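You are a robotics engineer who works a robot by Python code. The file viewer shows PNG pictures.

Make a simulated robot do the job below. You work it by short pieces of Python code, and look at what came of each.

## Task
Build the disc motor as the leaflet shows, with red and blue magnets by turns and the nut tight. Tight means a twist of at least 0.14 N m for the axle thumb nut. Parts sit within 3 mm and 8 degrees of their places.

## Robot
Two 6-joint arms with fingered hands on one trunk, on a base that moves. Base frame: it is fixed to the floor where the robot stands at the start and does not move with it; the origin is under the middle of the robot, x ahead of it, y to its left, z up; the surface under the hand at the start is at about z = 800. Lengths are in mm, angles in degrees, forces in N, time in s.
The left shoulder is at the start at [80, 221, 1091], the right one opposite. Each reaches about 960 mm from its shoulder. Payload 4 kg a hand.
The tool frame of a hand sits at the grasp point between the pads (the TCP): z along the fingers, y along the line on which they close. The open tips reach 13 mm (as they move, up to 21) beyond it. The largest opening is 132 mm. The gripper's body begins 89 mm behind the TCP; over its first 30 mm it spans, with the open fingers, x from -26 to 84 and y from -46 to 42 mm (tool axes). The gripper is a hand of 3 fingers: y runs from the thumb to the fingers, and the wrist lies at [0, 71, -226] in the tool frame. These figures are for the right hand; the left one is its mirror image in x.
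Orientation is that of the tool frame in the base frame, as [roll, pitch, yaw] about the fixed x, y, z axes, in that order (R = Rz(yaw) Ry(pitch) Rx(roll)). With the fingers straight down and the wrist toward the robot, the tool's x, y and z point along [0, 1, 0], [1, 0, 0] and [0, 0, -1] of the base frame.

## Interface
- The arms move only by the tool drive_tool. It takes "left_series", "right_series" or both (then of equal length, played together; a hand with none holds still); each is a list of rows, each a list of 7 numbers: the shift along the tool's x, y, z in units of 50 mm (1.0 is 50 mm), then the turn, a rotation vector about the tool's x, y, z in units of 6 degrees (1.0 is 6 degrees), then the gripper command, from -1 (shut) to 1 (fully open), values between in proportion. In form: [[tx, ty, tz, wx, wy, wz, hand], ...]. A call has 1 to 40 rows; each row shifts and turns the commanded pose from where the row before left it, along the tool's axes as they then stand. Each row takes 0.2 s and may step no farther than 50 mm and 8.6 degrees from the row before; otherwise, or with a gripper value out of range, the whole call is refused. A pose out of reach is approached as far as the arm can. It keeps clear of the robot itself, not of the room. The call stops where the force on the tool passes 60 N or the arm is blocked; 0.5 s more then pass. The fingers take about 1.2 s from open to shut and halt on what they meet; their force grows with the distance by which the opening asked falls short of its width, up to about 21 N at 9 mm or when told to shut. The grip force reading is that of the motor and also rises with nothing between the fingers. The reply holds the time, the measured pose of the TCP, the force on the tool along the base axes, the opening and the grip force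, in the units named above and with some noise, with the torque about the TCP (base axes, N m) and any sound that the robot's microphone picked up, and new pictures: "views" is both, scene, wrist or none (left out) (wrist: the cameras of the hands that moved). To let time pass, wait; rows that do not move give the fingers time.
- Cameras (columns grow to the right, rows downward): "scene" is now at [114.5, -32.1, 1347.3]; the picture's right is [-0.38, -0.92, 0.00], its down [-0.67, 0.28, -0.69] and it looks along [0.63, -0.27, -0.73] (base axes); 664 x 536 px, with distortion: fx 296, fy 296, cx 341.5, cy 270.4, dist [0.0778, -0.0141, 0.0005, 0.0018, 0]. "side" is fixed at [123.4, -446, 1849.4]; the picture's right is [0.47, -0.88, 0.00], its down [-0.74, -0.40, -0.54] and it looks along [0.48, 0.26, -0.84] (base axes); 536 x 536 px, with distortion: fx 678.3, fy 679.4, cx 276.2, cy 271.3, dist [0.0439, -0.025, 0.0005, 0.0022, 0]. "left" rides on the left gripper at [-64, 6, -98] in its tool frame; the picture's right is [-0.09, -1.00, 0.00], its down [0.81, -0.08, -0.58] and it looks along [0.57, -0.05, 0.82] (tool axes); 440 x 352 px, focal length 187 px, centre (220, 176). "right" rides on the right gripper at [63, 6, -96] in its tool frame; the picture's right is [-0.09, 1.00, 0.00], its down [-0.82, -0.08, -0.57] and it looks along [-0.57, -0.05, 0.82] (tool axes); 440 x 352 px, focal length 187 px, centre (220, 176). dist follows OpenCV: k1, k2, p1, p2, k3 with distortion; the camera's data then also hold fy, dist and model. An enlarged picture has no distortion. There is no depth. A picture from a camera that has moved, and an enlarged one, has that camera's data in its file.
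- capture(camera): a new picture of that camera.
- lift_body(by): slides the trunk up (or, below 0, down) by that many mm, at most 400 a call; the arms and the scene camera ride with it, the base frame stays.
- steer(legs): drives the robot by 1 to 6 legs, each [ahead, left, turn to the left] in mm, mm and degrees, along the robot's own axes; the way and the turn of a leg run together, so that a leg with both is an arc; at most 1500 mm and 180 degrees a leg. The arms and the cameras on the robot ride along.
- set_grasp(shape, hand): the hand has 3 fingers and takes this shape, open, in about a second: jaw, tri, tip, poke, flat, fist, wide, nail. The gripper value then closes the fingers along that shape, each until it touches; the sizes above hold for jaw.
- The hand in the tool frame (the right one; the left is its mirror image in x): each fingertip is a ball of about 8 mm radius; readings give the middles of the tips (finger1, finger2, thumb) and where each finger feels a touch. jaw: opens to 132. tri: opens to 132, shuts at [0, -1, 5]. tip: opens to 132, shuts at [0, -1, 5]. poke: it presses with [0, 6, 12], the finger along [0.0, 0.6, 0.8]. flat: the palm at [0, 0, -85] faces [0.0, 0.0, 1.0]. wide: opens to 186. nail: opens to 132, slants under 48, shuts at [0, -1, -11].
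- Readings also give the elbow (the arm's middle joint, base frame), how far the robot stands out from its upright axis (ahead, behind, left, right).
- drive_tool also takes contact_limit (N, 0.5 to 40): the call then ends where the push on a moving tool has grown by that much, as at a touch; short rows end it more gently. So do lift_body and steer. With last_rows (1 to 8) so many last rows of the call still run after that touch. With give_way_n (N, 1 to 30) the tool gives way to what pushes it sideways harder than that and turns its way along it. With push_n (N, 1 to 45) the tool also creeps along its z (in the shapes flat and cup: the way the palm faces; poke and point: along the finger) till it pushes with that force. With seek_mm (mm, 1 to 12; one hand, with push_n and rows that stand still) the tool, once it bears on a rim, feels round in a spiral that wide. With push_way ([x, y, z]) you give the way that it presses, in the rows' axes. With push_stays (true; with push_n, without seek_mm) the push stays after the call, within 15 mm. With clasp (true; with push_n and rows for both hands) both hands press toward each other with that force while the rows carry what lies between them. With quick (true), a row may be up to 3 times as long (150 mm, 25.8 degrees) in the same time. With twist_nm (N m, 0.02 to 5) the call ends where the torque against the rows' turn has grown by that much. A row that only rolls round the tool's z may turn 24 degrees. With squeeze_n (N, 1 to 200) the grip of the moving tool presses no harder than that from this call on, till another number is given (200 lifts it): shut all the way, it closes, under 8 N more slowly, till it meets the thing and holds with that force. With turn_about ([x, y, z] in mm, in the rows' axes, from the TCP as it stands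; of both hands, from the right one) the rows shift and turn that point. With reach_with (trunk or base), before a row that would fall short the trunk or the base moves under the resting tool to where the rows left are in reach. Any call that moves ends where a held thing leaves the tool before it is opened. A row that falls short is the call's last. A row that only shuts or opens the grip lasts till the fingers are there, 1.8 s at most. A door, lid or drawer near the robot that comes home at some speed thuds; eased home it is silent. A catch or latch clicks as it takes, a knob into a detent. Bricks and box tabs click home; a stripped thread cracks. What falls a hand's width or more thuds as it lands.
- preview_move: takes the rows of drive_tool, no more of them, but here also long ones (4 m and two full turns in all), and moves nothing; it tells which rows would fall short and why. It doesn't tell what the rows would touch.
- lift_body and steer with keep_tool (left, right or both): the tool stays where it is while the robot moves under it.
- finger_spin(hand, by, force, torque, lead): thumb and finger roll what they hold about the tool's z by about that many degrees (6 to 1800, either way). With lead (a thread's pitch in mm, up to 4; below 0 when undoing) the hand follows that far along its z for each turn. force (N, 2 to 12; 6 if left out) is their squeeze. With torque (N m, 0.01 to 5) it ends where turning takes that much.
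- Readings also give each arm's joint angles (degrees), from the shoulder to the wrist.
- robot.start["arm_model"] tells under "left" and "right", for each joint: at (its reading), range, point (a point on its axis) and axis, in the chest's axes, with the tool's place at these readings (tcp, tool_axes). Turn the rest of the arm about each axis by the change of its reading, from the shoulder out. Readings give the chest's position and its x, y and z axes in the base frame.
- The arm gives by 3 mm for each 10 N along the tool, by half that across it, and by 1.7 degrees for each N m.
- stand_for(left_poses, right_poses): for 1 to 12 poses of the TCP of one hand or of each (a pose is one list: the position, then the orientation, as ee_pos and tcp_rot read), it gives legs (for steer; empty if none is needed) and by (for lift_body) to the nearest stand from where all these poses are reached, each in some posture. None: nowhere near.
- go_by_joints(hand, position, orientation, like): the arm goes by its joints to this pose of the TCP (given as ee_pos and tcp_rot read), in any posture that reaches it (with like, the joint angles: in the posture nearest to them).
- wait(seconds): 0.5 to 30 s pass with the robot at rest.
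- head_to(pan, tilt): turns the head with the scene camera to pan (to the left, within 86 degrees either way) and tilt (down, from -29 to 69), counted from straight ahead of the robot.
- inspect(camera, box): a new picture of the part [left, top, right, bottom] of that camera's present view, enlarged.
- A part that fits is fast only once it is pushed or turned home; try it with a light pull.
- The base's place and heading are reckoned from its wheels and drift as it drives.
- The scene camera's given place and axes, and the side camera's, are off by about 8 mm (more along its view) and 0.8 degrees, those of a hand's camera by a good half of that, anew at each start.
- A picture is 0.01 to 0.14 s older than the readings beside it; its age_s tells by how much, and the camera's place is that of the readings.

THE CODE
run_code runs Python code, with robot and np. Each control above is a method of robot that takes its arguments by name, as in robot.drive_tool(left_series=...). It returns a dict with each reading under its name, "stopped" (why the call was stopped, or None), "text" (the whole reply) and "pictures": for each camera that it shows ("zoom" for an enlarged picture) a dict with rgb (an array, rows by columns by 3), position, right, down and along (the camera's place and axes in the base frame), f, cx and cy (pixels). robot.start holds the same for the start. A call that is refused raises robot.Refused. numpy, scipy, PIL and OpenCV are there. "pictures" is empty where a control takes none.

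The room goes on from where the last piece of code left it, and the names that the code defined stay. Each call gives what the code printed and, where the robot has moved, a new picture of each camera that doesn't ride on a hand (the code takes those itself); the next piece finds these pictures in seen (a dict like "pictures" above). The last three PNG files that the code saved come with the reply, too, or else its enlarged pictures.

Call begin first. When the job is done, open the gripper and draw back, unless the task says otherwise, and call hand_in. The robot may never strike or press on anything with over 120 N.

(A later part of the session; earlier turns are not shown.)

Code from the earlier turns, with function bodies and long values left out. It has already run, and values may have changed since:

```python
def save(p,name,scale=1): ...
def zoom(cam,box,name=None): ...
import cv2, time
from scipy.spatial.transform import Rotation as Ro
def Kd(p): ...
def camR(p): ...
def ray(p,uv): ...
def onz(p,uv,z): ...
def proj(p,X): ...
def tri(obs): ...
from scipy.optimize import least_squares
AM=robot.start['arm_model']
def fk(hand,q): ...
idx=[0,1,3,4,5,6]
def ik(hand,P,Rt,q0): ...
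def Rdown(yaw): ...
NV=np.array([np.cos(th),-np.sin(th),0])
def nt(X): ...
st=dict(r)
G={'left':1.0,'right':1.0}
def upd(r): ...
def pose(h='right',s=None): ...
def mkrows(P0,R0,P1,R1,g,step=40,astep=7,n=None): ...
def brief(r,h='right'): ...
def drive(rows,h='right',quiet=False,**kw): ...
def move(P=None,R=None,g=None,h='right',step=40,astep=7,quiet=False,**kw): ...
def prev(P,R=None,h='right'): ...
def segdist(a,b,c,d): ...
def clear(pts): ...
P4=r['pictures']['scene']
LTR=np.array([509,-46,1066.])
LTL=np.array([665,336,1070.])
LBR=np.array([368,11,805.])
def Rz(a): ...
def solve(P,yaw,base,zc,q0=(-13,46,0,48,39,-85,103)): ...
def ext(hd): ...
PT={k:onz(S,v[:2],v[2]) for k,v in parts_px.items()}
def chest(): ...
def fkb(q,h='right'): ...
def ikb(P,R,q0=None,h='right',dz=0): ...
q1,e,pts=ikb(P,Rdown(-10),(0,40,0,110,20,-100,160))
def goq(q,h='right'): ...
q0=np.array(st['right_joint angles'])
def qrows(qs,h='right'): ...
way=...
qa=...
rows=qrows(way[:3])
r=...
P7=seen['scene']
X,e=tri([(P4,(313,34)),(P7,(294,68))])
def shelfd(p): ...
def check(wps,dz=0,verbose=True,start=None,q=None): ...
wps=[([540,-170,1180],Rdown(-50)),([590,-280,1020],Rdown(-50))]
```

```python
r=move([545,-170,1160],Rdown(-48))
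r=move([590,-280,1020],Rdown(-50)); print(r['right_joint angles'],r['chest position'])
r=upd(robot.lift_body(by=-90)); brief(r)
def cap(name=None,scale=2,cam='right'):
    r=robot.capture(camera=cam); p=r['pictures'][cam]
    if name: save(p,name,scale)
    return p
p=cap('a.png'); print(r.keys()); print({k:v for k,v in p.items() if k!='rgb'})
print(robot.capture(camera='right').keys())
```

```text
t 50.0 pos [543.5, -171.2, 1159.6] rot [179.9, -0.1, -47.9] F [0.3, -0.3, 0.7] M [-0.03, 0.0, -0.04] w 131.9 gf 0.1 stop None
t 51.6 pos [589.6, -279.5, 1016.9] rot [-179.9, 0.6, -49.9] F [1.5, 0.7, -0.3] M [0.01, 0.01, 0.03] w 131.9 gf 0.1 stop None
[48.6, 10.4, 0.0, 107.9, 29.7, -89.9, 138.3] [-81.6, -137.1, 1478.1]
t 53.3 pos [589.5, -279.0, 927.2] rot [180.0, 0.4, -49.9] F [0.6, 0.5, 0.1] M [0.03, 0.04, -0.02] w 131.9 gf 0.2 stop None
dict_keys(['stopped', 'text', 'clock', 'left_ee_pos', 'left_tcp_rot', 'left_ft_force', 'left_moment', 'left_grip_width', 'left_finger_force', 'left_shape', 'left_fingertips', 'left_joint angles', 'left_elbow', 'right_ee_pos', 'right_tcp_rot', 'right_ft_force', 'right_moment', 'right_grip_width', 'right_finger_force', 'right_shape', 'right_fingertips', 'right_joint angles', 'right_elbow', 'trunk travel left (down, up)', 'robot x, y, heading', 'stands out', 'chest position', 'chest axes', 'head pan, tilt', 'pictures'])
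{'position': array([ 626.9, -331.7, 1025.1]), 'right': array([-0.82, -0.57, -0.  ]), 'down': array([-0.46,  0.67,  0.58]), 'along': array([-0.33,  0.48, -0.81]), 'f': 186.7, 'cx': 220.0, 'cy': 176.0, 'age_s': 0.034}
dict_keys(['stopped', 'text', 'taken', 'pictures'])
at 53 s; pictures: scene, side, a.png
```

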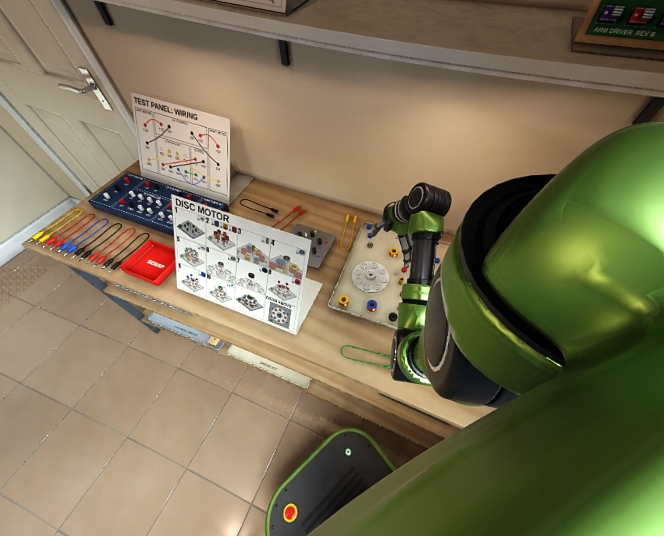

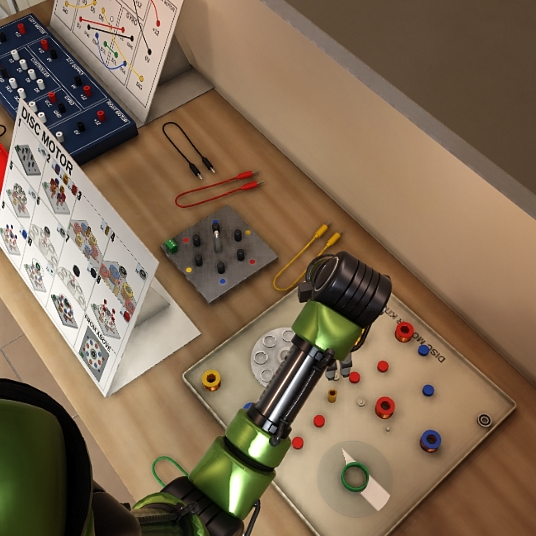

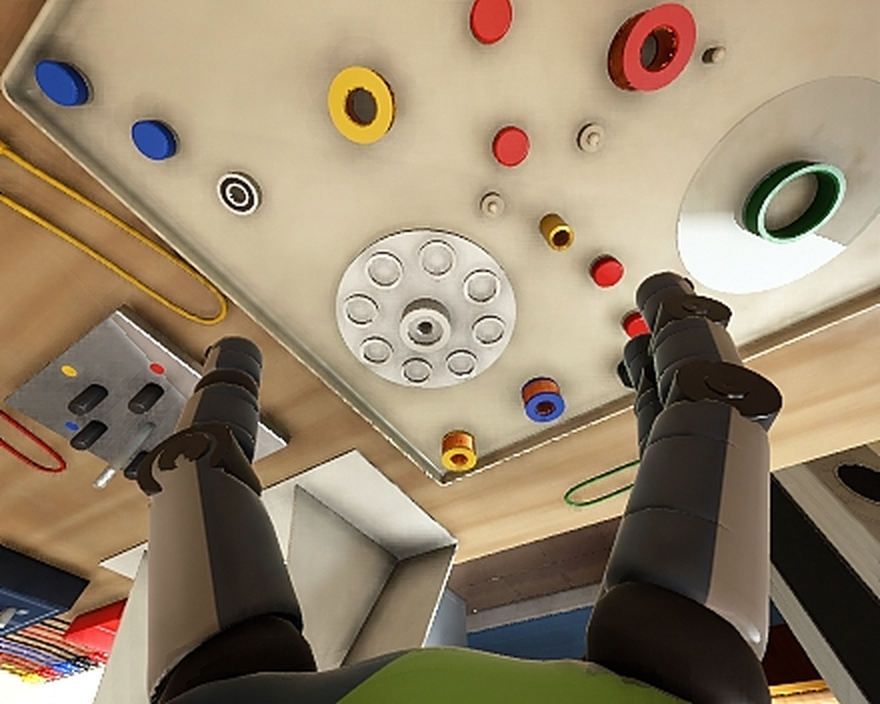

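```python
def grip(g,n=1,h='right',quiet=True,**kw):
    return drive([[0,0,0,0,0,0,g]]*n,h,quiet,**kw)
ims=[]
for shp in ('tip','tri','nail'):
    r=upd(robot.set_grasp(shape=shp,hand='right')); G['right']=1
    print(shp,r['right_grip_width'],r['right_fingertips'])
    for g in (-0.4,-0.7,-1):
        r=grip(g,2); print(' ',g,r['right_grip_width'],r['right_fingertips'],r['right_finger_force'],r['right_ee_pos'])
        p=zoom('right',[120,90,320,250]); ims.append(p['rgb'])
save(np.vstack([np.hstack(ims[i*3:i*3+3]) for i in range(3)]),'a.png')
print({k:v for k,v in p.items() if k!='rgb'},p['rgb'].shape)
```

```text
tip 131.9 [[11.6, 74.0, 4.7], [-12.3, 74.2, 4.8], [0.5, -74.9, 4.5]]
  -0.4 40.0 [[11.9, 27.8, 5.1], [-11.9, 27.9, 5.5], [-0.7, -29.3, 4.0]] 0.1 [589.5, -278.8, 926.7]
  -0.7 19.3 [[12.2, 18.0, 5.0], [-11.9, 17.9, 5.8], [0.0, -18.6, 4.2]] 0.0 [589.5, -278.8, 926.7]
  -1 0.1 [[11.8, 2.1, 4.2], [-12.8, 2.6, 4.3], [0.0, -1.3, 1.7]] 21.1 [589.5, -278.8, 926.7]
tri 130.2 [[11.6, 68.7, 6.3], [-11.5, 69.1, 7.3], [0.1, -71.0, 5.9]]
  -0.4 39.1 [[12.1, 27.8, 5.6], [-11.3, 28.3, 5.0], [-0.5, -29.0, 4.4]] 0.1 [589.5, -278.8, 926.7]
  -0.7 18.6 [[11.8, 17.8, 5.9], [-12.1, 17.4, 5.6], [-0.5, -18.6, 3.9]] 0.1 [589.5, -278.8, 926.7]
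  -1 0.1 [[12.0, 1.5, 4.2], [-11.8, 1.2, 4.0], [-0.6, -1.6, 1.2]] 21.2 [589.6, -278.8, 926.7]
nail 130.3 [[11.6, 68.7, 7.6], [-11.6, 68.7, 6.7], [0.2, -71.3, 5.6]]
  -0.4 40.1 [[11.9, 28.4, -11.0], [-12.0, 28.3, -10.8], [0.3, -29.2, -12.1]] 0.0 [589.6, -278.8, 926.7]
  -0.7 20.0 [[11.8, 18.6, -10.8], [-12.5, 17.5, -11.4], [-0.1, -17.5, -12.4]] 0.1 [589.6, -278.8, 926.7]
  -1 0.2 [[11.7, 2.0, -12.8], [-11.7, 1.5, -13.5], [0.4, -1.4, -14.9]] 21.2 [589.6, -278.8, 926.7]
{'position': array([ 626.5, -330.9, 1025. ]), 'right': array([-0.82, -0.57,  0.  ]), 'down': array([-0.46,  0.67,  0.58]), 'along': array([-0.33,  0.48, -0.81]), 'f': 410.7, 'cx': 220.0, 'cy': 189.2, 'age_s': 0.05} (352, 440, 3)
at 72 s; pictures: scene, side, a.png
```

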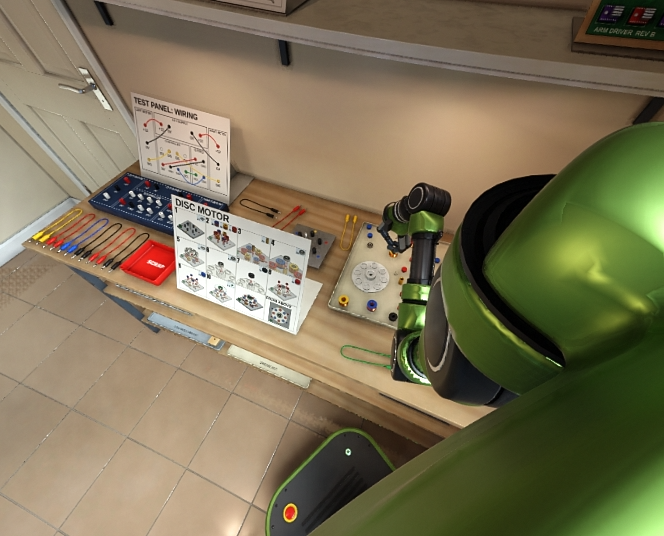

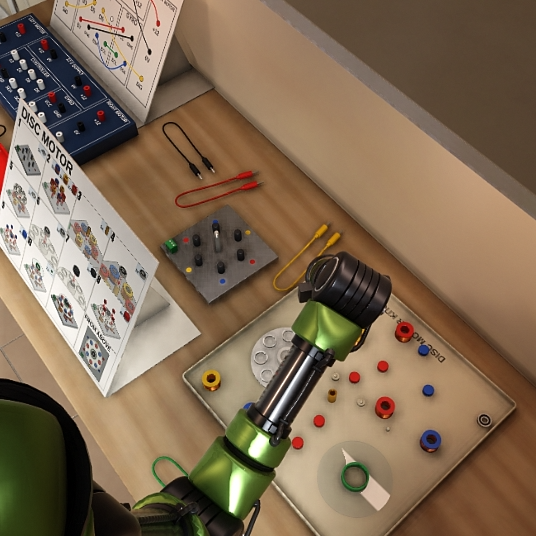

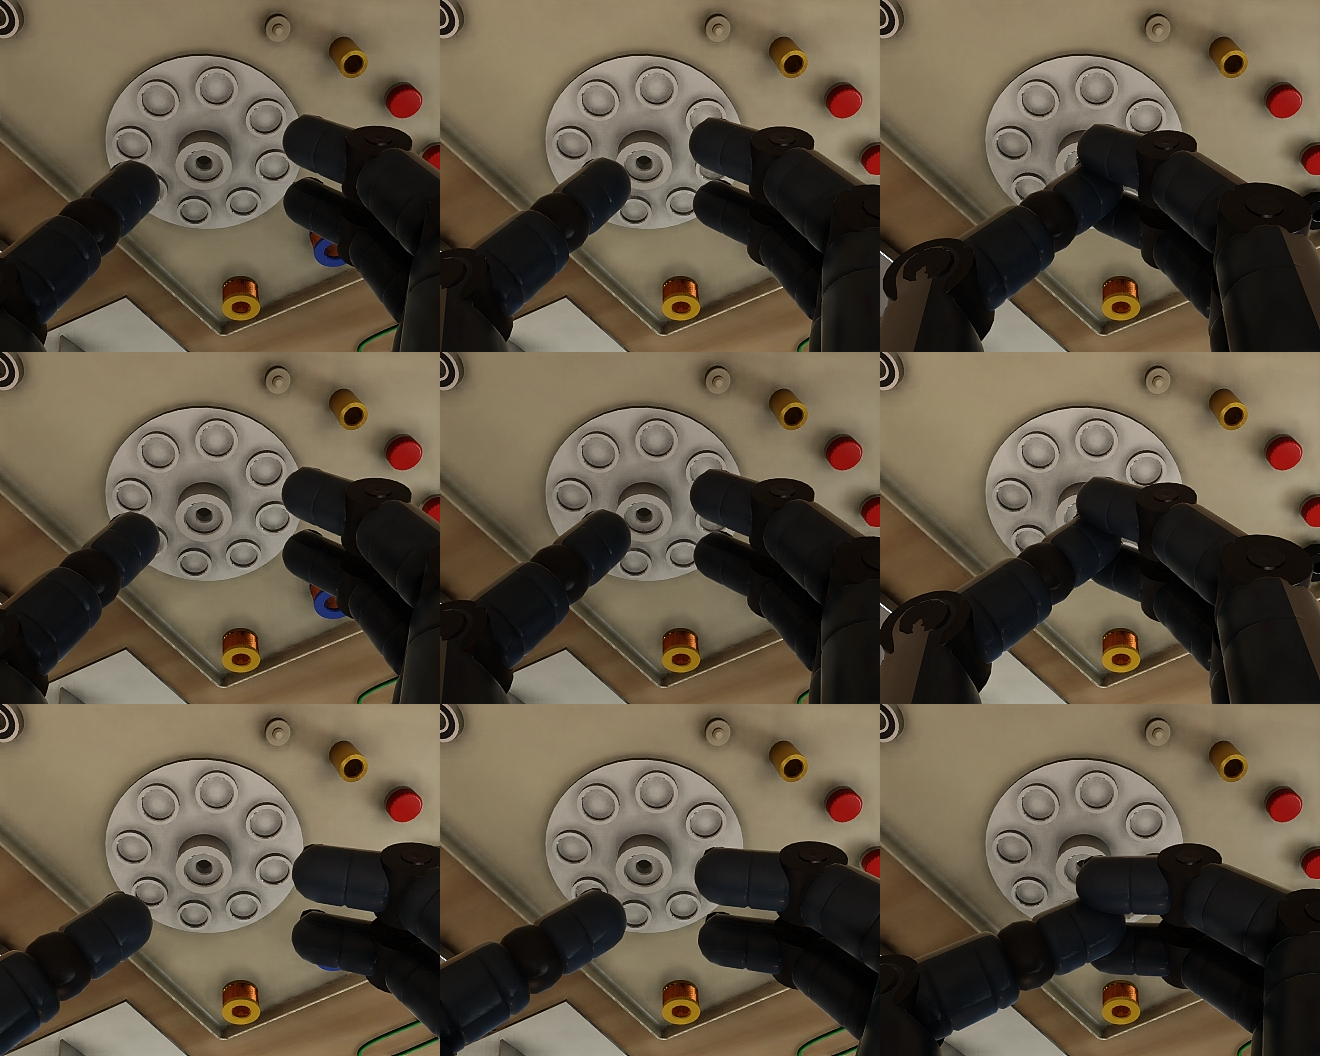

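```python
r=upd(robot.set_grasp(shape='tip',hand='right')); G['right']=1
def look(X,mag=6,cam='right',p=None):
    p=p or cap(cam=cam); u,v=proj(p,X)[0]; H,W=p['rgb'].shape[:2]
    w,h=W/mag/2,H/mag/2; u=min(max(u,w),W-w); v=min(max(v,h),H-h)
    return zoom(cam,[float(u-w),float(v-h),float(u+w),float(v+h)])
def sheet(ims,name,cols=3,scale=1):
    ims=[i['rgb'] if isinstance(i,dict) else i for i in ims]
    while len(ims)%cols: ims.append(np.zeros_like(ims[0]))
    save(np.vstack([np.hstack(ims[i:i+cols]) for i in range(0,len(ims),cols)]),name,scale)
p=cap(); t0=time.time()
ims=[look(PT[k],6,p=p) for k in ('coilY2','coilR2','coilB1','bear1','spacer','magR2','rotor','cover','magB2')]
print(time.time()-t0)
sheet(ims,'a.png')
```

```text
2.4396679401397705
at 75 s; pictures: scene, side, a.png
```

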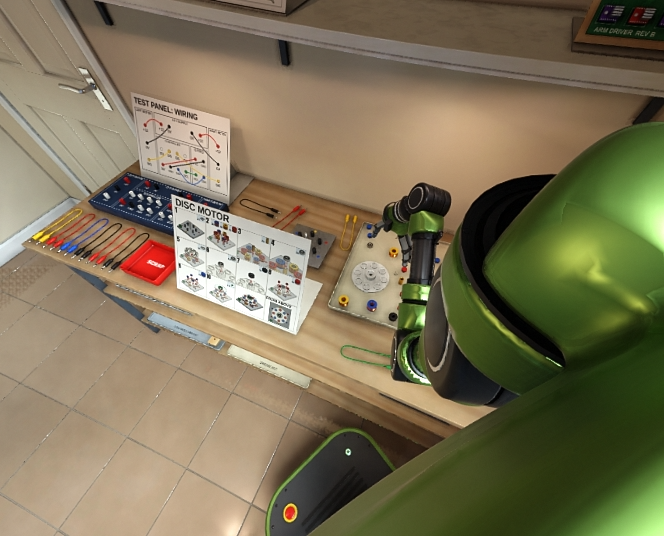

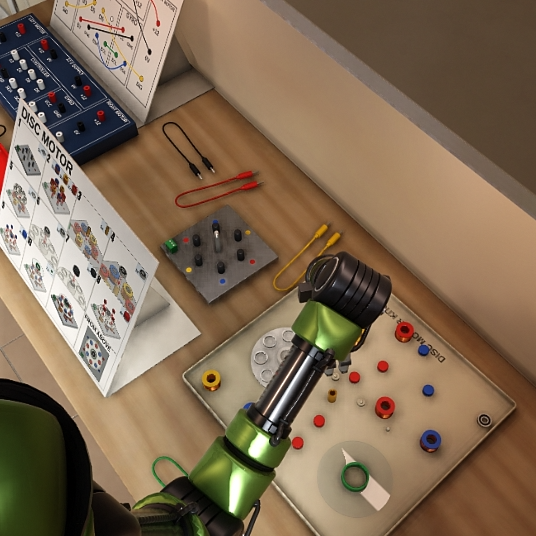

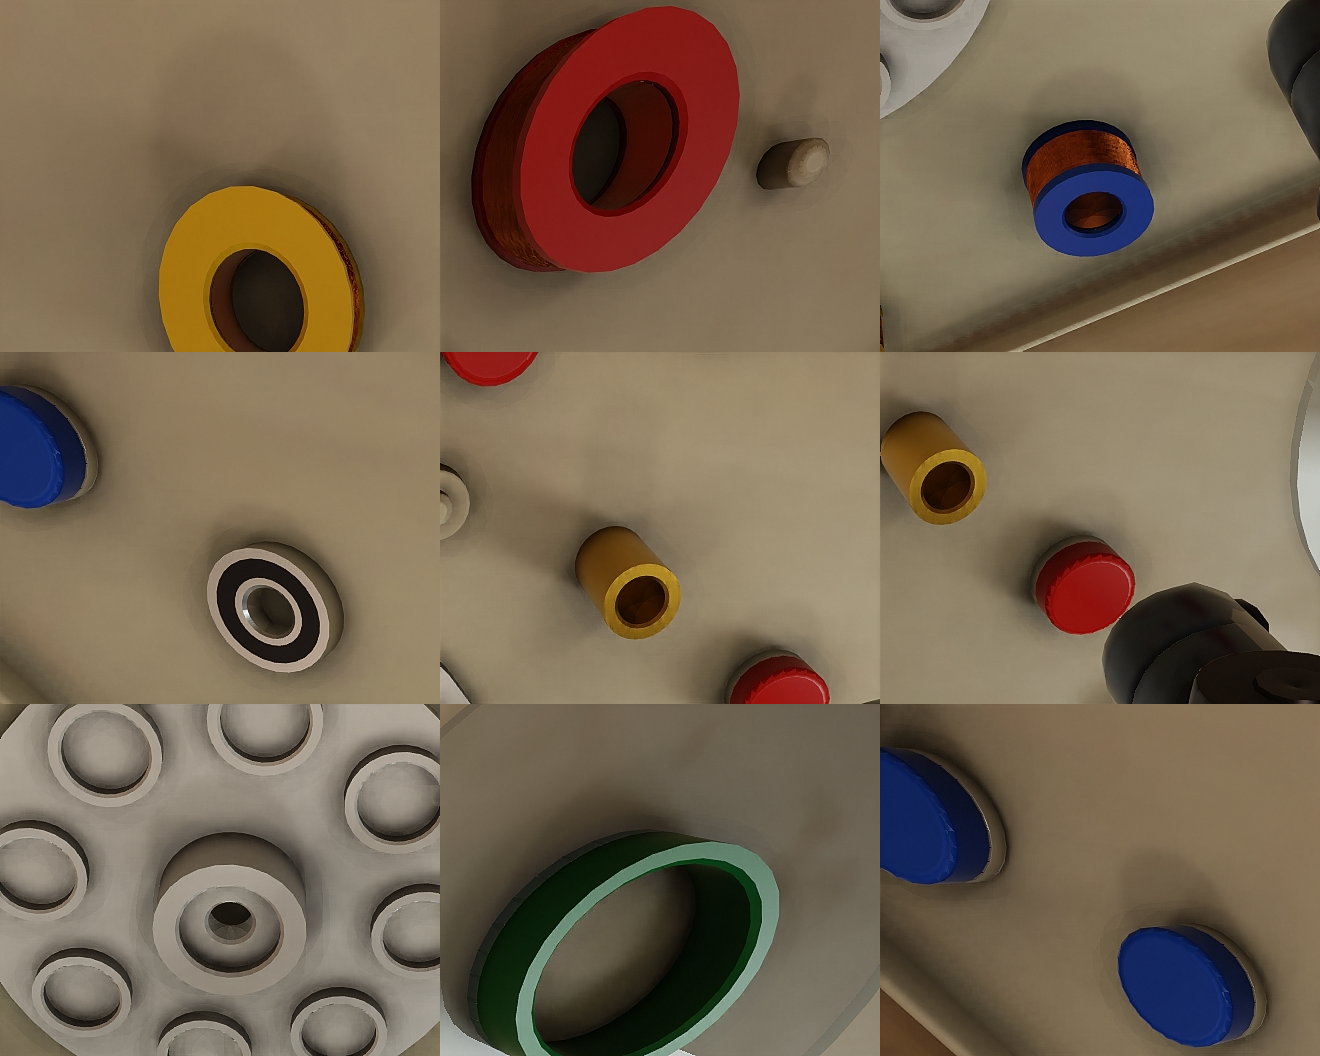

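```python
from scipy.ndimage import map_coordinates, gaussian_filter, gaussian_filter1d
# nominal mount
ts=[];Rs=[]
for i in range(8):
    r=drive([[0,0,0,0,0,0,G['right']]],quiet=True,views='wrist'); p=r['pictures']['right']; P,R=pose()
    ts.append(R.T@(p['position']-P)); Rs.append(R.T@camR(p)); print(r['right_ee_pos'],r['right_tcp_rot'],p['position'],ts[-1])
MT=np.mean(ts,0); MR=Ro.from_matrix(np.array(Rs)).mean().as_matrix(); print(MT,MR.round(4).tolist())
for i in range(4):
    p=cap(); print(p['position'],p['along'].round(4).tolist())
```

```text
[588.8, -277.6, 926.9] [180.0, 0.4, -49.9] [ 626.5 -330.9 1025. ] [ 64.37   5.49 -98.55]
[588.8, -277.6, 926.9] [180.0, 0.4, -49.9] [ 626.5 -330.9 1025. ] [ 64.37   5.49 -98.55]
[588.8, -277.6, 926.9] [180.0, 0.4, -49.9] [ 626.5 -330.9 1025. ] [ 64.37   5.49 -98.55]
[588.7, -277.6, 926.9] [180.0, 0.4, -49.9] [ 626.5 -330.9 1024.9] [ 64.43   5.42 -98.45]
[588.8, -277.6, 926.9] [180.0, 0.4, -49.9] [ 626.5 -330.9 1025. ] [ 64.37   5.49 -98.55]
[588.8, -277.6, 926.9] [180.0, 0.4, -49.9] [ 626.5 -330.9 1025. ] [ 64.37   5.49 -98.55]
[588.7, -277.6, 926.9] [180.0, 0.4, -49.9] [ 626.5 -330.9 1024.9] [ 64.43   5.42 -98.45]
[588.7, -277.6, 926.9] [180.0, 0.4, -49.9] [ 626.5 -330.9 1025. ] [ 64.43   5.42 -98.55]
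[ 64.39   5.47 -98.53] [[-0.0936, -0.8134, -0.5741], [0.9956, -0.0765, -0.054], [0.0, -0.5766, 0.817]]
[ 626.5 -330.9 1025. ] [-0.3322, 0.4783, -0.813]
[ 626.5 -330.9 1025. ] [-0.3322, 0.4783, -0.813]
[ 626.5 -330.9 1025. ] [-0.3322, 0.4783, -0.813]
[ 626.5 -330.9 1025. ] [-0.3322, 0.4783, -0.813]
at 78 s; pictures: scene, side
```

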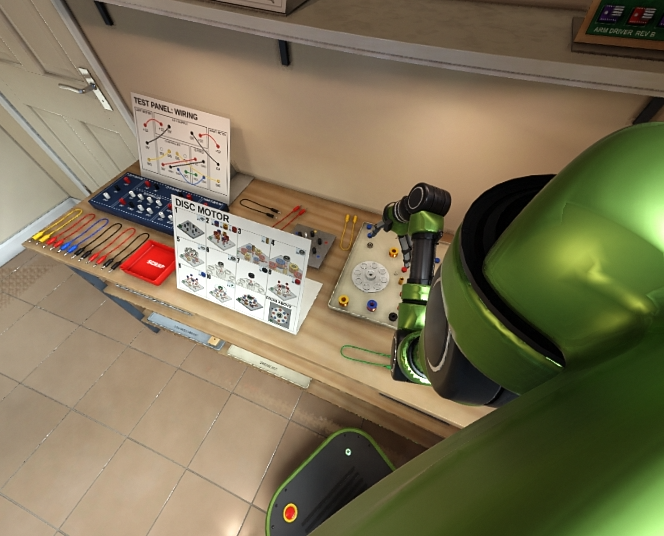

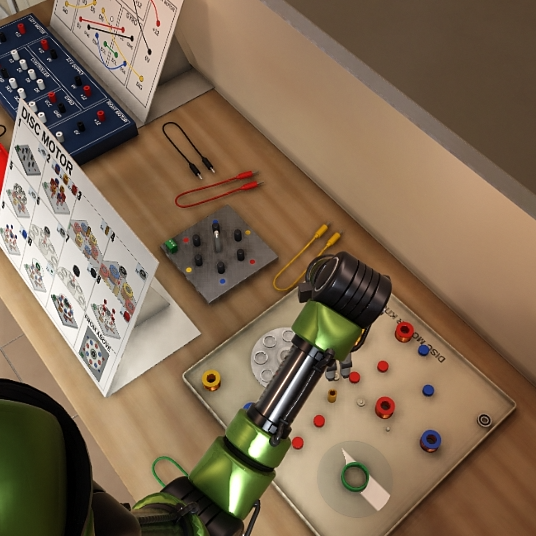

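```python
def settle(n=2): return drive([[0,0,0,0,0,0,G['right']]]*n,quiet=True)
def feat(rgb,mode):
    a=rgb.astype(np.float32)
    return a if mode=='rgb' else a.mean(2,keepdims=True)
def ortho(p,X,half,res=0.1):
    g=np.arange(-half,half+res/2,res); xx,yy=np.meshgrid(g,-g)
    W=np.c_[xx.ravel()+X[0],yy.ravel()+X[1],np.full(xx.size,X[2])]
    uv=prj(p,W).reshape(len(g),len(g),2).astype(np.float32)
    return cv2.remap(p['rgb'],uv[...,0],uv[...,1],cv2.INTER_LINEAR,borderMode=cv2.BORDER_REPLICATE)
def prj(p,X):
    if 'dist' in p: return proj(p,X)-0.5
    Xc=(np.atleast_2d(X)-p['position'])@camR(p); return np.c_[p['f']*Xc[:,0]/Xc[:,2]+p['cx']-.5,p['f']*Xc[:,1]/Xc[:,2]+p['cy']-.5]
def unp(p,uv,z):
    d=np.c_[(uv[:,0]+.5-p['cx'])/p['f'],(uv[:,1]+.5-p['cy'])/p['f'],np.ones(len(uv))]@camR(p).T
    return p['position']+d*((z-p['position'][2])/d[:,2])[:,None]
def hough(p,X,rs,search=8,pol=0,res=0.15):
    half=search+max(rs)+1; im=gaussian_filter(ortho(p,X,half,res).astype(np.float32),(1.2,1.2,0))
    gy,gx=np.gradient(im,axis=(0,1)); n=im.shape[0]; c=(n-1)/2; best=(-1e9,)
    a=np.linspace(0,2*np.pi,60,endpoint=False); s=int(search/res); offs=np.arange(-s,s+1,2)
    ci=int(round(c))
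    for r in rs:
        sc=np.zeros((len(offs),len(offs)))
        for t in a:
            i=ci+int(round(r/res*np.sin(t)));j=ci+int(round(r/res*np.cos(t)))
            g=gx[np.ix_(i+offs,j+offs)]*np.cos(t)+gy[np.ix_(i+offs,j+offs)]*np.sin(t)
            sc+=np.minimum(np.linalg.norm(g,axis=2) if pol==0 else pol*g.mean(2),8)
        k=np.unravel_index(sc.argmax(),sc.shape)
        if sc.max()>best[0]: best=(sc.max(),np.array([X[0]+(offs[k[1]]+ci-c)*res,X[1]-(offs[k[0]]+ci-c)*res,X[2]]),r)
    return best[1],best[2],best[0]/60
def edges(p,X,r,w=0.6,pol=0,angs=None,thr=1.5):
    a=np.linspace(0,2*np.pi,120,endpoint=False) if angs is None else angs; rr=np.arange(r-w-.3,r+w+.3,0.03)
    W=np.stack([X[0]+np.outer(np.cos(a),rr),X[1]+np.outer(np.sin(a),rr),np.full((len(a),len(rr)),X[2])],-1)
    uv=prj(p,W.reshape(-1,3)).reshape(len(a),len(rr),2); H,Wd=p['rgb'].shape[:2]
    ok=((uv[...,0]>1)&(uv[...,0]<Wd-2)&(uv[...,1]>1)&(uv[...,1]<H-2)).all(1)
    im=gaussian_filter(p['rgb'].astype(np.float32),(.7,.7,0))
    v=np.stack([map_coordinates(im[...,c],[uv[...,1],uv[...,0]],order=1,mode='nearest') for c in range(3)],-1)
    g=gaussian_filter1d(v,3,axis=1,order=1); g=np.linalg.norm(g,axis=2) if pol==0 else pol*g.mean(2)*1.7
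    g[:,:10]=0;g[:,-10:]=0; k=g.argmax(1); m=g.max(1); ok&=(m>thr*0.2)&(k>10)&(k<len(rr)-11)
    return uv[np.arange(len(a)),k][ok]
def circfit(Pts,c,r,fixr=False,sc=0.08):
    f=lambda x:np.hypot(Pts[:,0]-x[0],Pts[:,1]-x[1])-(r if fixr else x[2])
    s=least_squares(f,[c[0],c[1],r],loss='cauchy',f_scale=sc); return np.array([s.x[0],s.x[1],c[2]]),(r if fixr else s.x[2]),f(s.x)
def fitc(p,X,rs,search=8,pol=0,w=0.6,fixr=False,angs=None):
    rs=np.atleast_1d(rs)
    c,r=(hough(p,X,rs,search,pol)[:2]) if search>0 else (np.array(X,float),rs[0])
    for ww in (w,0.3):
        uv=edges(p,c,r,ww,pol,angs)
        if len(uv)<12: return None
        c,r,e=circfit(unp(p,uv,X[2]),c,r,fixr)
    inl=np.abs(e)<0.15
    return dict(c=c,r=r,uv=uv[inl],n=int(inl.sum()),rms=float(e[inl].std()))
def draw(p,circs,im=None):
    im=(p['rgb'] if im is None else im).copy(); a=np.linspace(0,2*np.pi,90)
    for c,r,*col in circs:
        uv=prj(p,np.c_[c[0]+r*np.cos(a),c[1]+r*np.sin(a),np.full(90,c[2])])
        for u,v in uv[::2]: cv2.circle(im,(int(u*16),int(v*16)),10,col[0] if col else (0,255,0),-1,cv2.LINE_AA,4)
    return im
FE=dict(coilY2=(822,np.arange(12,17,.4),0),coilR2=(822,np.arange(12,17,.4),0),bear1=(809,np.arange(6.5,8.5,.25),1),spacer=(828,np.arange(5,7.5,.25),0),rotor=(822,np.arange(13,17,.4),1),coilB1=(822,np.arange(12,17,.4),0))
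p=cap(); ims=[]
for k,(z,rs,pol) in FE.items():
    X=PT[k].copy();X[2]=z; q=look(X,3.5,p=p); f=fitc(q,X,rs,16,0 if k=='rotor' else pol); print(k,f['c'],f['r'],f['n'],f['rms'],f['c']-X); ims.append(draw(q,[(f['c'],f['r'])]))
sheet(ims,'a.png')
```

```text
coilY2 [ 651.44 -303.71  822.  ] 14.565835141083902 118 0.061717393910509 [-11.63  10.99   0.  ]
coilR2 [ 556.96 -394.04  822.  ] 14.575445633101314 106 0.046287849088478224 [-8.96 11.58  0.  ]
bear1 [ 689.76 -227.4   809.  ] 8.942415608706964 120 0.049722744401618876 [-10.88   9.6    0.  ]
spacer [ 535.09 -312.95  828.  ] 6.787236979381935 115 0.05555734921945417 [-5.97 10.87  0.  ]
rotor [ 560.55 -219.22  822.  ] 16.499626152301023 112 0.06610541118712474 [-8.25  8.7   0.  ]
coilB1 [ 448.61 -213.38  822.  ] 14.745513060354863 100 0.07598828150094375 [-8.12 10.41  0.  ]
at 78 s; pictures: a.png
```

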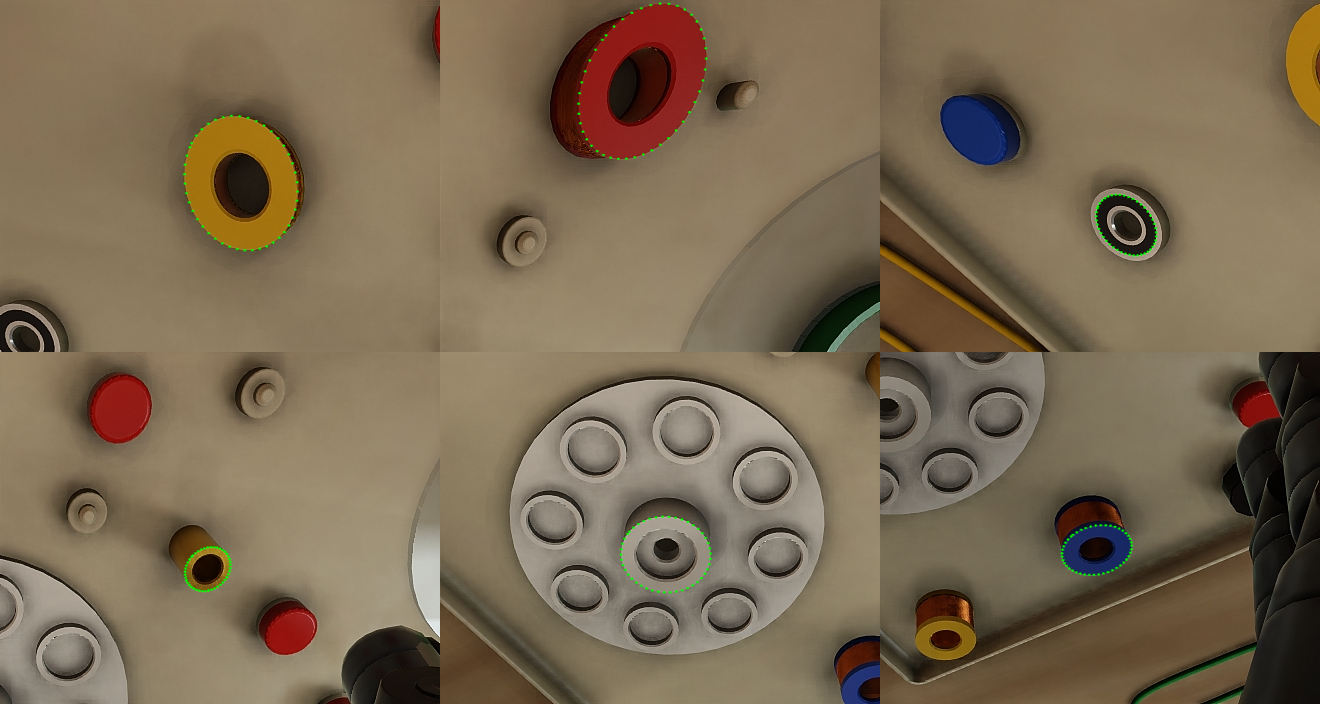

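```python
FX={}
p=cap()
for k,(z,rs,pol) in FE.items():
    X=PT[k].copy();X[2]=z; q=look(X,3.5,p=p); f=fitc(q,X,rs,16,0 if k=='rotor' else pol); FX[k]=(f['c'],f['r'],0 if k=='rotor' else pol)
CAL=[]
def collect(FX,search=5):
    settle(3); p=cap(); P,R=pose(); rec=dict(P=P,R=R,cp=p['position'],cR=camR(p),obs={}); s=''
    for k,(c,r,pol) in FX.items():
        u,v=prj(p,c)[0]
        if (c-p['position'])@p['along']<30 or not(20<u<420 and 18<v<300): continue
        d=np.linalg.norm(c-p['position']); mag=min(6,max(2,352/(187*(2*r+2*search+8)/((c-p['position'])@p['along']))))
        q=look(c,mag,p=p); f=fitc(q,c,r*np.array([.95,.975,1,1.025,1.05]),search,pol)
        if f and f['n']>85 and f['rms']<0.085:
            rec['obs'][k]=np.c_[(f['uv'][:,0]+.5-q['cx'])/q['f'],(f['uv'][:,1]+.5-q['cy'])/q['f']]; s+=f" {k}{(f['c']-c)[:2].round(1)}"
    print(R.T@(p['position']-P),s); CAL.append(rec)
def Rt(yaw,ax=0,ay=0): return Rdown(yaw)@Ro.from_rotvec(np.radians([ax,ay,0])).as_matrix()
poses=[([590,-280,927],Rt(-50)),([580,-260,900],Rt(-20)),([560,-310,900],Rt(-15)),([600,-290,905],Rt(-75)),([540,-290,900],Rt(-72)),([570,-340,930],Rt(-50,0,15)),([580,-260,915],Rt(-50,0,-15)),
([600,-270,925],Rt(-50,15,0)),([600,-300,925],Rt(-40,-15,0)),([640,-280,900],Rt(-40)),([530,-260,900],Rt(-45)),([600,-330,970],Rt(-50))]
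check(poses)
```

```text
{'err': 0.0, 'leaf': 232.0, 'hand': 194.7, 'shelf': 177.3, 'elbz': 1014.0, 'marg': 7.4, 'wall': 125.4} [ 54.  16.   0. 108.  32. -97. 136.]
at 78 s; pictures: 118_zoom.png, 119_zoom.png, 120_zoom.png
```

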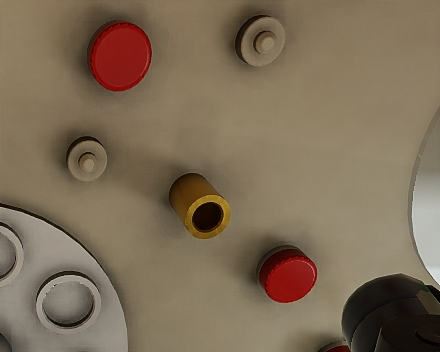

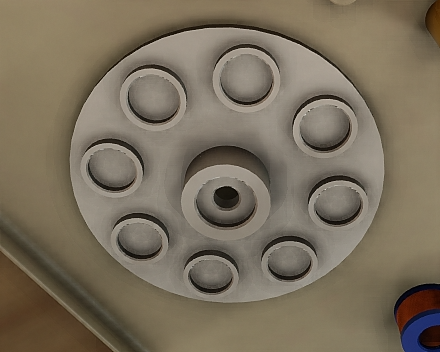

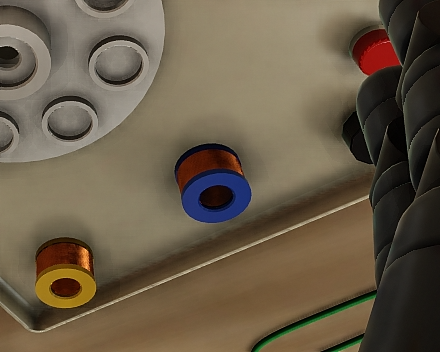

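```python
for P,R in poses:
    r=move(P,R,step=25,astep=5,quiet=True); 
    if r['stopped']: print(r['stopped']); break
    collect(FX); P1,R1=pose(); print('   err',P1-P,np.degrees(Ro.from_matrix(R.T@R1).as_rotvec()),r['chest position'])
cap('a.png',1)
```

```text
[ 64.19   6.31 -96.28]  coilY2[ 0.  -0.9] coilR2[ 0.5 -0.5] bear1[-0.2 -1.1] spacer[ 0.5 -0.9] rotor[ 0.4 -1.3] coilB1[ 0.9 -1.5]
   err [ 0.6 -0.3  1.4] [0.1 0.3 0.4] [-82.0, -135.7, 1389.4]
[ 63.17   6.17 -96.7 ]  coilR2[-1.3 -3.2] spacer[-0.9 -3.5] rotor[-0.9 -4.4] coilB1[-0.  -4.9]
   err [ 1.3 -0.2  0.2] [0.  0.  0.1] [-81.8, -135.7, 1389.4]
[ 63.71   7.81 -94.92] 
   err [ 0.  -0.6  1.2] [ 0.2  0.1 -0.3] [-81.9, -135.9, 1389.4]
[ 62.82   5.66 -97.3 ]  coilY2[4.5 0.9] bear1[4.5 0.8] spacer[5.3 0.8] rotor[5.  0.4]
   err [ 0.6 -1.  -2.3] [-0.2 -0.2  0.1] [-82.0, -135.6, 1389.4]
[ 64.25   5.22 -97.68]  coilY2[ 1.7 -0. ] bear1[ 1.5 -0.4] spacer[ 2.8 -0.5] rotor[ 2.3 -1.2] coilB1[ 4.2 -1.5]
   err [-0.5  1.7 -0.3] [-0.1  0.1  0. ] [-82.4, -135.6, 1389.4]
[ 64.26   6.14 -95.62]  coilY2[-0.3 -4.9] coilR2[ 1.2 -3.3] bear1[-0.7 -6. ] spacer[ 1.4 -4.8] coilB1[ 3.4 -6. ]
   err [-0.5  0.5  1.2] [-0.15 -0.    0.19] [-82.2, -135.8, 1389.4]
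[ 62.33   5.54 -96.29]  bear1[-0.6  2.5] spacer[-1.2  1.4] rotor[-1.4  2. ] coilB1[-2.1  1.8]
   err [ 0.4 -1.3  1.3] [ 0.15  0.3  -0.19] [-81.5, -135.8, 1389.4]
[ 63.3    6.55 -96.68]  coilY2[1.7 0.6] bear1[1.6 0.5] spacer[2.  0.4] rotor[1.9 0.1] coilB1[ 2.6 -0.2]
   err [ 0.1  0.6 -1.1] [ 0.1  -0.21  0.37] [-82.3, -135.7, 1389.4]
[ 62.17   4.77 -95.26]  coilY2[-1.9 -3. ] coilR2[-1.5 -1.9] bear1[-2.1 -3.9] spacer[-0.9 -2.6] rotor[-0.8 -3.6] coilB1[ 0.1 -3.5]
   err [-0.6 -1.4  0.4] [-0.4  -0.07 -0.12] [-81.6, -135.7, 1389.4]
[ 63.26   5.88 -97.6 ]  coilY2[ 1.  -1.9] coilR2[ 1.  -1.7] bear1[ 0.6 -2.3] rotor[ 1.4 -2.5] coilB1[ 1.3 -2.7]
   err [ 0.6  1.6 -1.4] [ 0.3  0.3 -0.3] [-81.6, -135.8, 1389.4]
[ 61.61   6.16 -96.68]  bear1[-3.2 -1.3] spacer[-1.2 -0.6] rotor[-1.7 -1.8] coilB1[ 0.2 -2.4]
   err [ 1.5 -0.9  1.8] [-0.3 -0.2 -0. ] [-82.4, -135.6, 1389.4]
[ 60.66   5.6  -96.31]  coilY2[-0.6 -1.1] coilR2[-0.2 -1. ] bear1[-0.9 -1.1] spacer[-0.4 -1.5] rotor[-0.7 -1.7] coilB1[ 0.1 -2. ]
   err [-1.9  0.1 -0.6] [0.1 0.  0.2] [-81.7, -136.0, 1389.4]
at 105 s; pictures: scene, side, a.png
```

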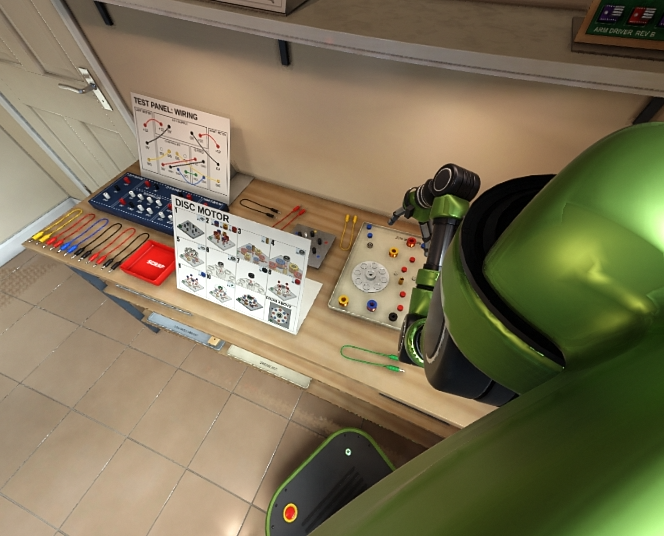

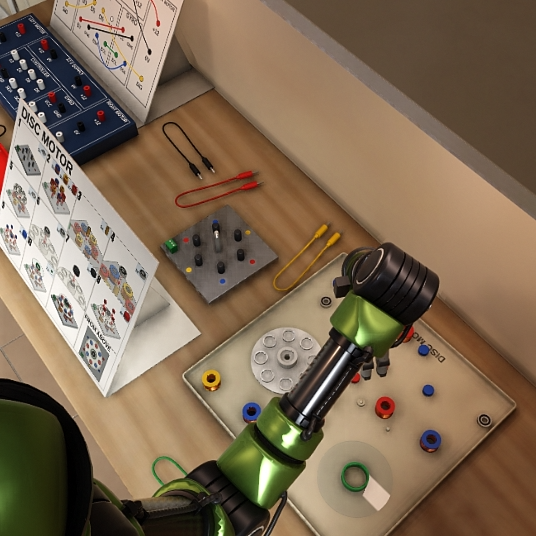

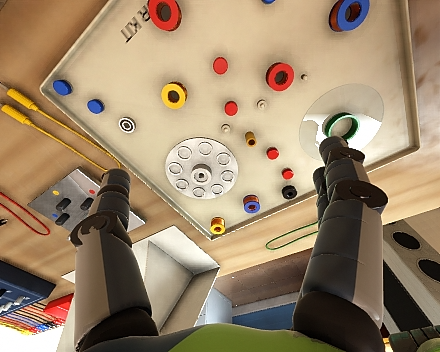

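```python
def bundle(CAL,FX,use='cam',foc=False,verbose=True):
    ks=[k for k in FX if sum(k in c['obs'] for c in CAL)>=2]
    x0=np.r_[np.zeros(7),np.concatenate([np.r_[FX[k][0],FX[k][1]] for k in ks])]
    def cams(x,c):
        if use=='cam': cp,cR=c['cp'],c['cR']
        else: cp,cR=c['P']+c['R']@MT,c['R']@MR
        return cp+cR@x[:3],cR@Ro.from_rotvec(x[3:6]/100).as_matrix()
    def res(x,det=False):
        out=[];D=[]
        for i,c in enumerate(CAL):
            cp,cR=cams(x,c)
            for j,k in enumerate(ks):
                if k not in c['obs']: continue
                X=x[7+4*j:11+4*j]; n=c['obs'][k][::3]*(1+x[6]/100*foc); d=np.c_[n,np.ones(len(n))]@cR.T; W=cp+d*((X[2]-cp[2])/d[:,2])[:,None]
                out.append(np.hypot(W[:,0]-X[0],W[:,1]-X[1])-X[3])
                if det: cc,rr,_=circfit(W,X[:3],X[3]); D.append((i,k,(cc-X[:3])[:2]))
        return D if det else np.concatenate(out+[[x[6]*1e-3]])
    s=least_squares(res,x0,loss='soft_l1',f_scale=0.3)
    if verbose:
        print(use,'rms',res(s.x).std(),'x',s.x[:7])
        for j,k in enumerate(ks): print('  ',k,s.x[7+4*j:11+4*j])
        D=res(s.x,True)
        for i in range(len(CAL)): print('   ',i,' '.join(f'{d[2].round(2)}' for d in D if d[0]==i))
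    return s.x,ks
xa,ks=bundle(CAL,FX,'cam'); xb,_=bundle(CAL,FX,'ee'); xc,_=bundle(CAL,FX,'cam',True)
```

```text
cam rms 0.36387870531215616 x [  2.33  -2.2  -13.36   1.05  -1.28  -0.56   0.  ]
   coilY2 [ 659.43 -312.91  826.28   14.87]
   coilR2 [ 562.61 -405.06  824.53   14.9 ]
   bear1 [ 698.93 -234.8   813.55    9.22]
   spacer [ 539.64 -322.01  829.12    6.97]
   rotor [ 566.24 -225.64  823.58   16.92]
   coilB1 [ 452.49 -220.49  823.14   14.93]
    0 [-0.12 -0.2 ] [-0.37 -0.47] [-0.02 -0.22] [-0.28 -0.23] [-0.17 -0.21] [-0.27 -0.07]
    1 [0.74 0.17] [ 0.66 -0.06] [0.65 0.17] [0.08 0.41]
    2 
    3 [0.25 0.33] [0.33 0.14] [-0.01  0.52] [0.29 0.42]
    4 [ 0.25 -0.42] [ 0.19 -0.33] [ 0.15 -0.65] [ 0.03 -0.5 ] [-0.04 -0.59]
    5 [-0.23 -0.34] [ 0.02 -0.43] [-0.25 -0.29] [-0.02 -0.46] [-0.01 -0.57]
    6 [-0.1   0.33] [-0.49  0.53] [-0.27  0.52] [-0.4   0.81]
    7 [-0.18 -0.24] [ 0.07 -0.45] [-0.1 -0. ] [ 0.16 -0.25] [0.44 0.12]
    8 [0.05 0.81] [0.11 1.08] [-0.02  0.46] [0.26 0.82] [0.21 0.47] [0.54 0.62]
    9 [ 0.21 -0.11] [-0.22 -0.26] [ 0.14 -0.16] [-0.26 -0.15] [-0.51 -0.02]
    10 [-0.05  0.24] [-0.03 -0.34] [-0.16 -0.1 ] [-0.36 -0.17]
    11 [-0.23  0.47] [0.   0.51] [-0.38  0.38] [0.08 0.38] [-0.16 -0.01] [ 0.49 -0.18]
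ee rms 0.7506980311479492 x [  0.9   -1.4  -12.33   0.93  -0.72   0.06  -0.  ]
   coilY2 [ 659.78 -311.86  824.59   15.12]
   coilR2 [ 562.14 -404.73  826.17   14.96]
   bear1 [ 699.77 -233.85  813.14    9.28]
   spacer [ 539.81 -321.28  831.28    7.  ]
   rotor [ 566.7  -224.93  824.9    16.96]
   coilB1 [ 452.3  -219.13  825.07   15.  ]
    0 [-0.18  1.  ] [-0.57  1.03] [-0.39  1.28] [-0.71  1.2 ] [-0.8   1.56] [-0.81  1.49]
    1 [ 0.01 -0.48] [ 0.07 -0.15] [ 0.13 -0.03] [ 0.18 -0.13]
    2 
    3 [ 0.93 -0.1 ] [ 0.35 -0.44] [ 0.62 -0.08] [ 0.51 -0.08]
    4 [-0.29 -0.23] [-1.74 -0.81] [-0.65 -0.32] [-0.99 -0.63] [-0.12 -0.59]
    5 [-0.45  1.58] [-0.92  1.68] [-0.93  1.53] [-1.1   1.55] [-0.89  2.02]
    6 [0.36 0.11] [ 0.24 -0.26] [-0.11  0.17] [-0.22 -0.01]
    7 [0.27 0.62] [0.07 0.82] [-0.33  0.81] [-0.36  1.18] [-0.32  1.27]
    8 [ 0.   -0.29] [-0.15 -0.21] [ 0.01 -0.02] [-0.2  -0.03] [-0.33  0.24] [-0.32  0.05]
    9 [-0.3  -0.33] [0.46 0.03] [-0.49 -0.35] [-0.06 -0.59] [ 0.72 -1.08]
    10 [ 1.43 -0.61] [ 1.48 -0.8 ] [ 1.23 -0.63] [ 1.58 -0.91]
    11 [ 0.4  -0.68] [ 0.3  -0.37] [ 0.2  -0.99] [ 0.34 -0.51] [ 0.25 -0.41] [ 0.57 -0.1 ]
cam rms 0.35281895840102445 x [  2.16  -1.88 -11.52   1.18  -1.19  -0.58   1.01]
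   coilY2 [ 659.42 -312.83  826.32   14.86]
   coilR2 [ 562.53 -405.15  824.42   14.9 ]
   bear1 [ 698.98 -234.72  813.58    9.22]
   spacer [ 539.55 -322.02  829.01    6.98]
   rotor [ 566.22 -225.69  823.69   16.94]
   coilB1 [ 452.25 -220.67  823.33   14.97]
    0 [-0.11 -0.17] [-0.36 -0.37] [ 0.03 -0.25] [-0.31 -0.32] [-0.15 -0.24] [-0.34 -0.1 ]
    1 [0.69 0.2 ] [ 0.61 -0.13] [0.66 0.21] [0.19 0.47]
    2 
    3 [0.24 0.38] [0.39 0.12] [-0.01  0.62] [0.22 0.45]
    4 [ 0.16 -0.29] [ 0.25 -0.31] [ 0.22 -0.48] [ 0.05 -0.44] [ 0.02 -0.51]
    5 [-0.14 -0.39] [ 0.05 -0.48] [-0.07 -0.21] [-0.05 -0.45] [-0.1  -0.31]
    6 [-0.29  0.46] [-0.52  0.64] [-0.21  0.47] [-0.24  0.61]
    7 [-0.21 -0.23] [ 0.16 -0.58] [-0.13  0.03] [ 0.12 -0.36] [ 0.41 -0.  ]
    8 [-0.02  0.84] [0.13 0.95] [-0.19  0.5 ] [0.22 0.72] [0.27 0.56] [0.52 0.79]
    9 [ 0.14 -0.09] [-0.3  -0.22] [ 0.07 -0.17] [-0.34 -0.16] [-0.75 -0.  ]
    10 [-0.37  0.36] [-0.04 -0.17] [-0.15 -0.02] [-0.18 -0.12]
    11 [-0.05  0.27] [0.05 0.29] [-0.08  0.29] [0.06 0.15] [-0.09 -0.07] [ 0.36 -0.22]
at 105 s; pictures: none, as the robot has not moved
```

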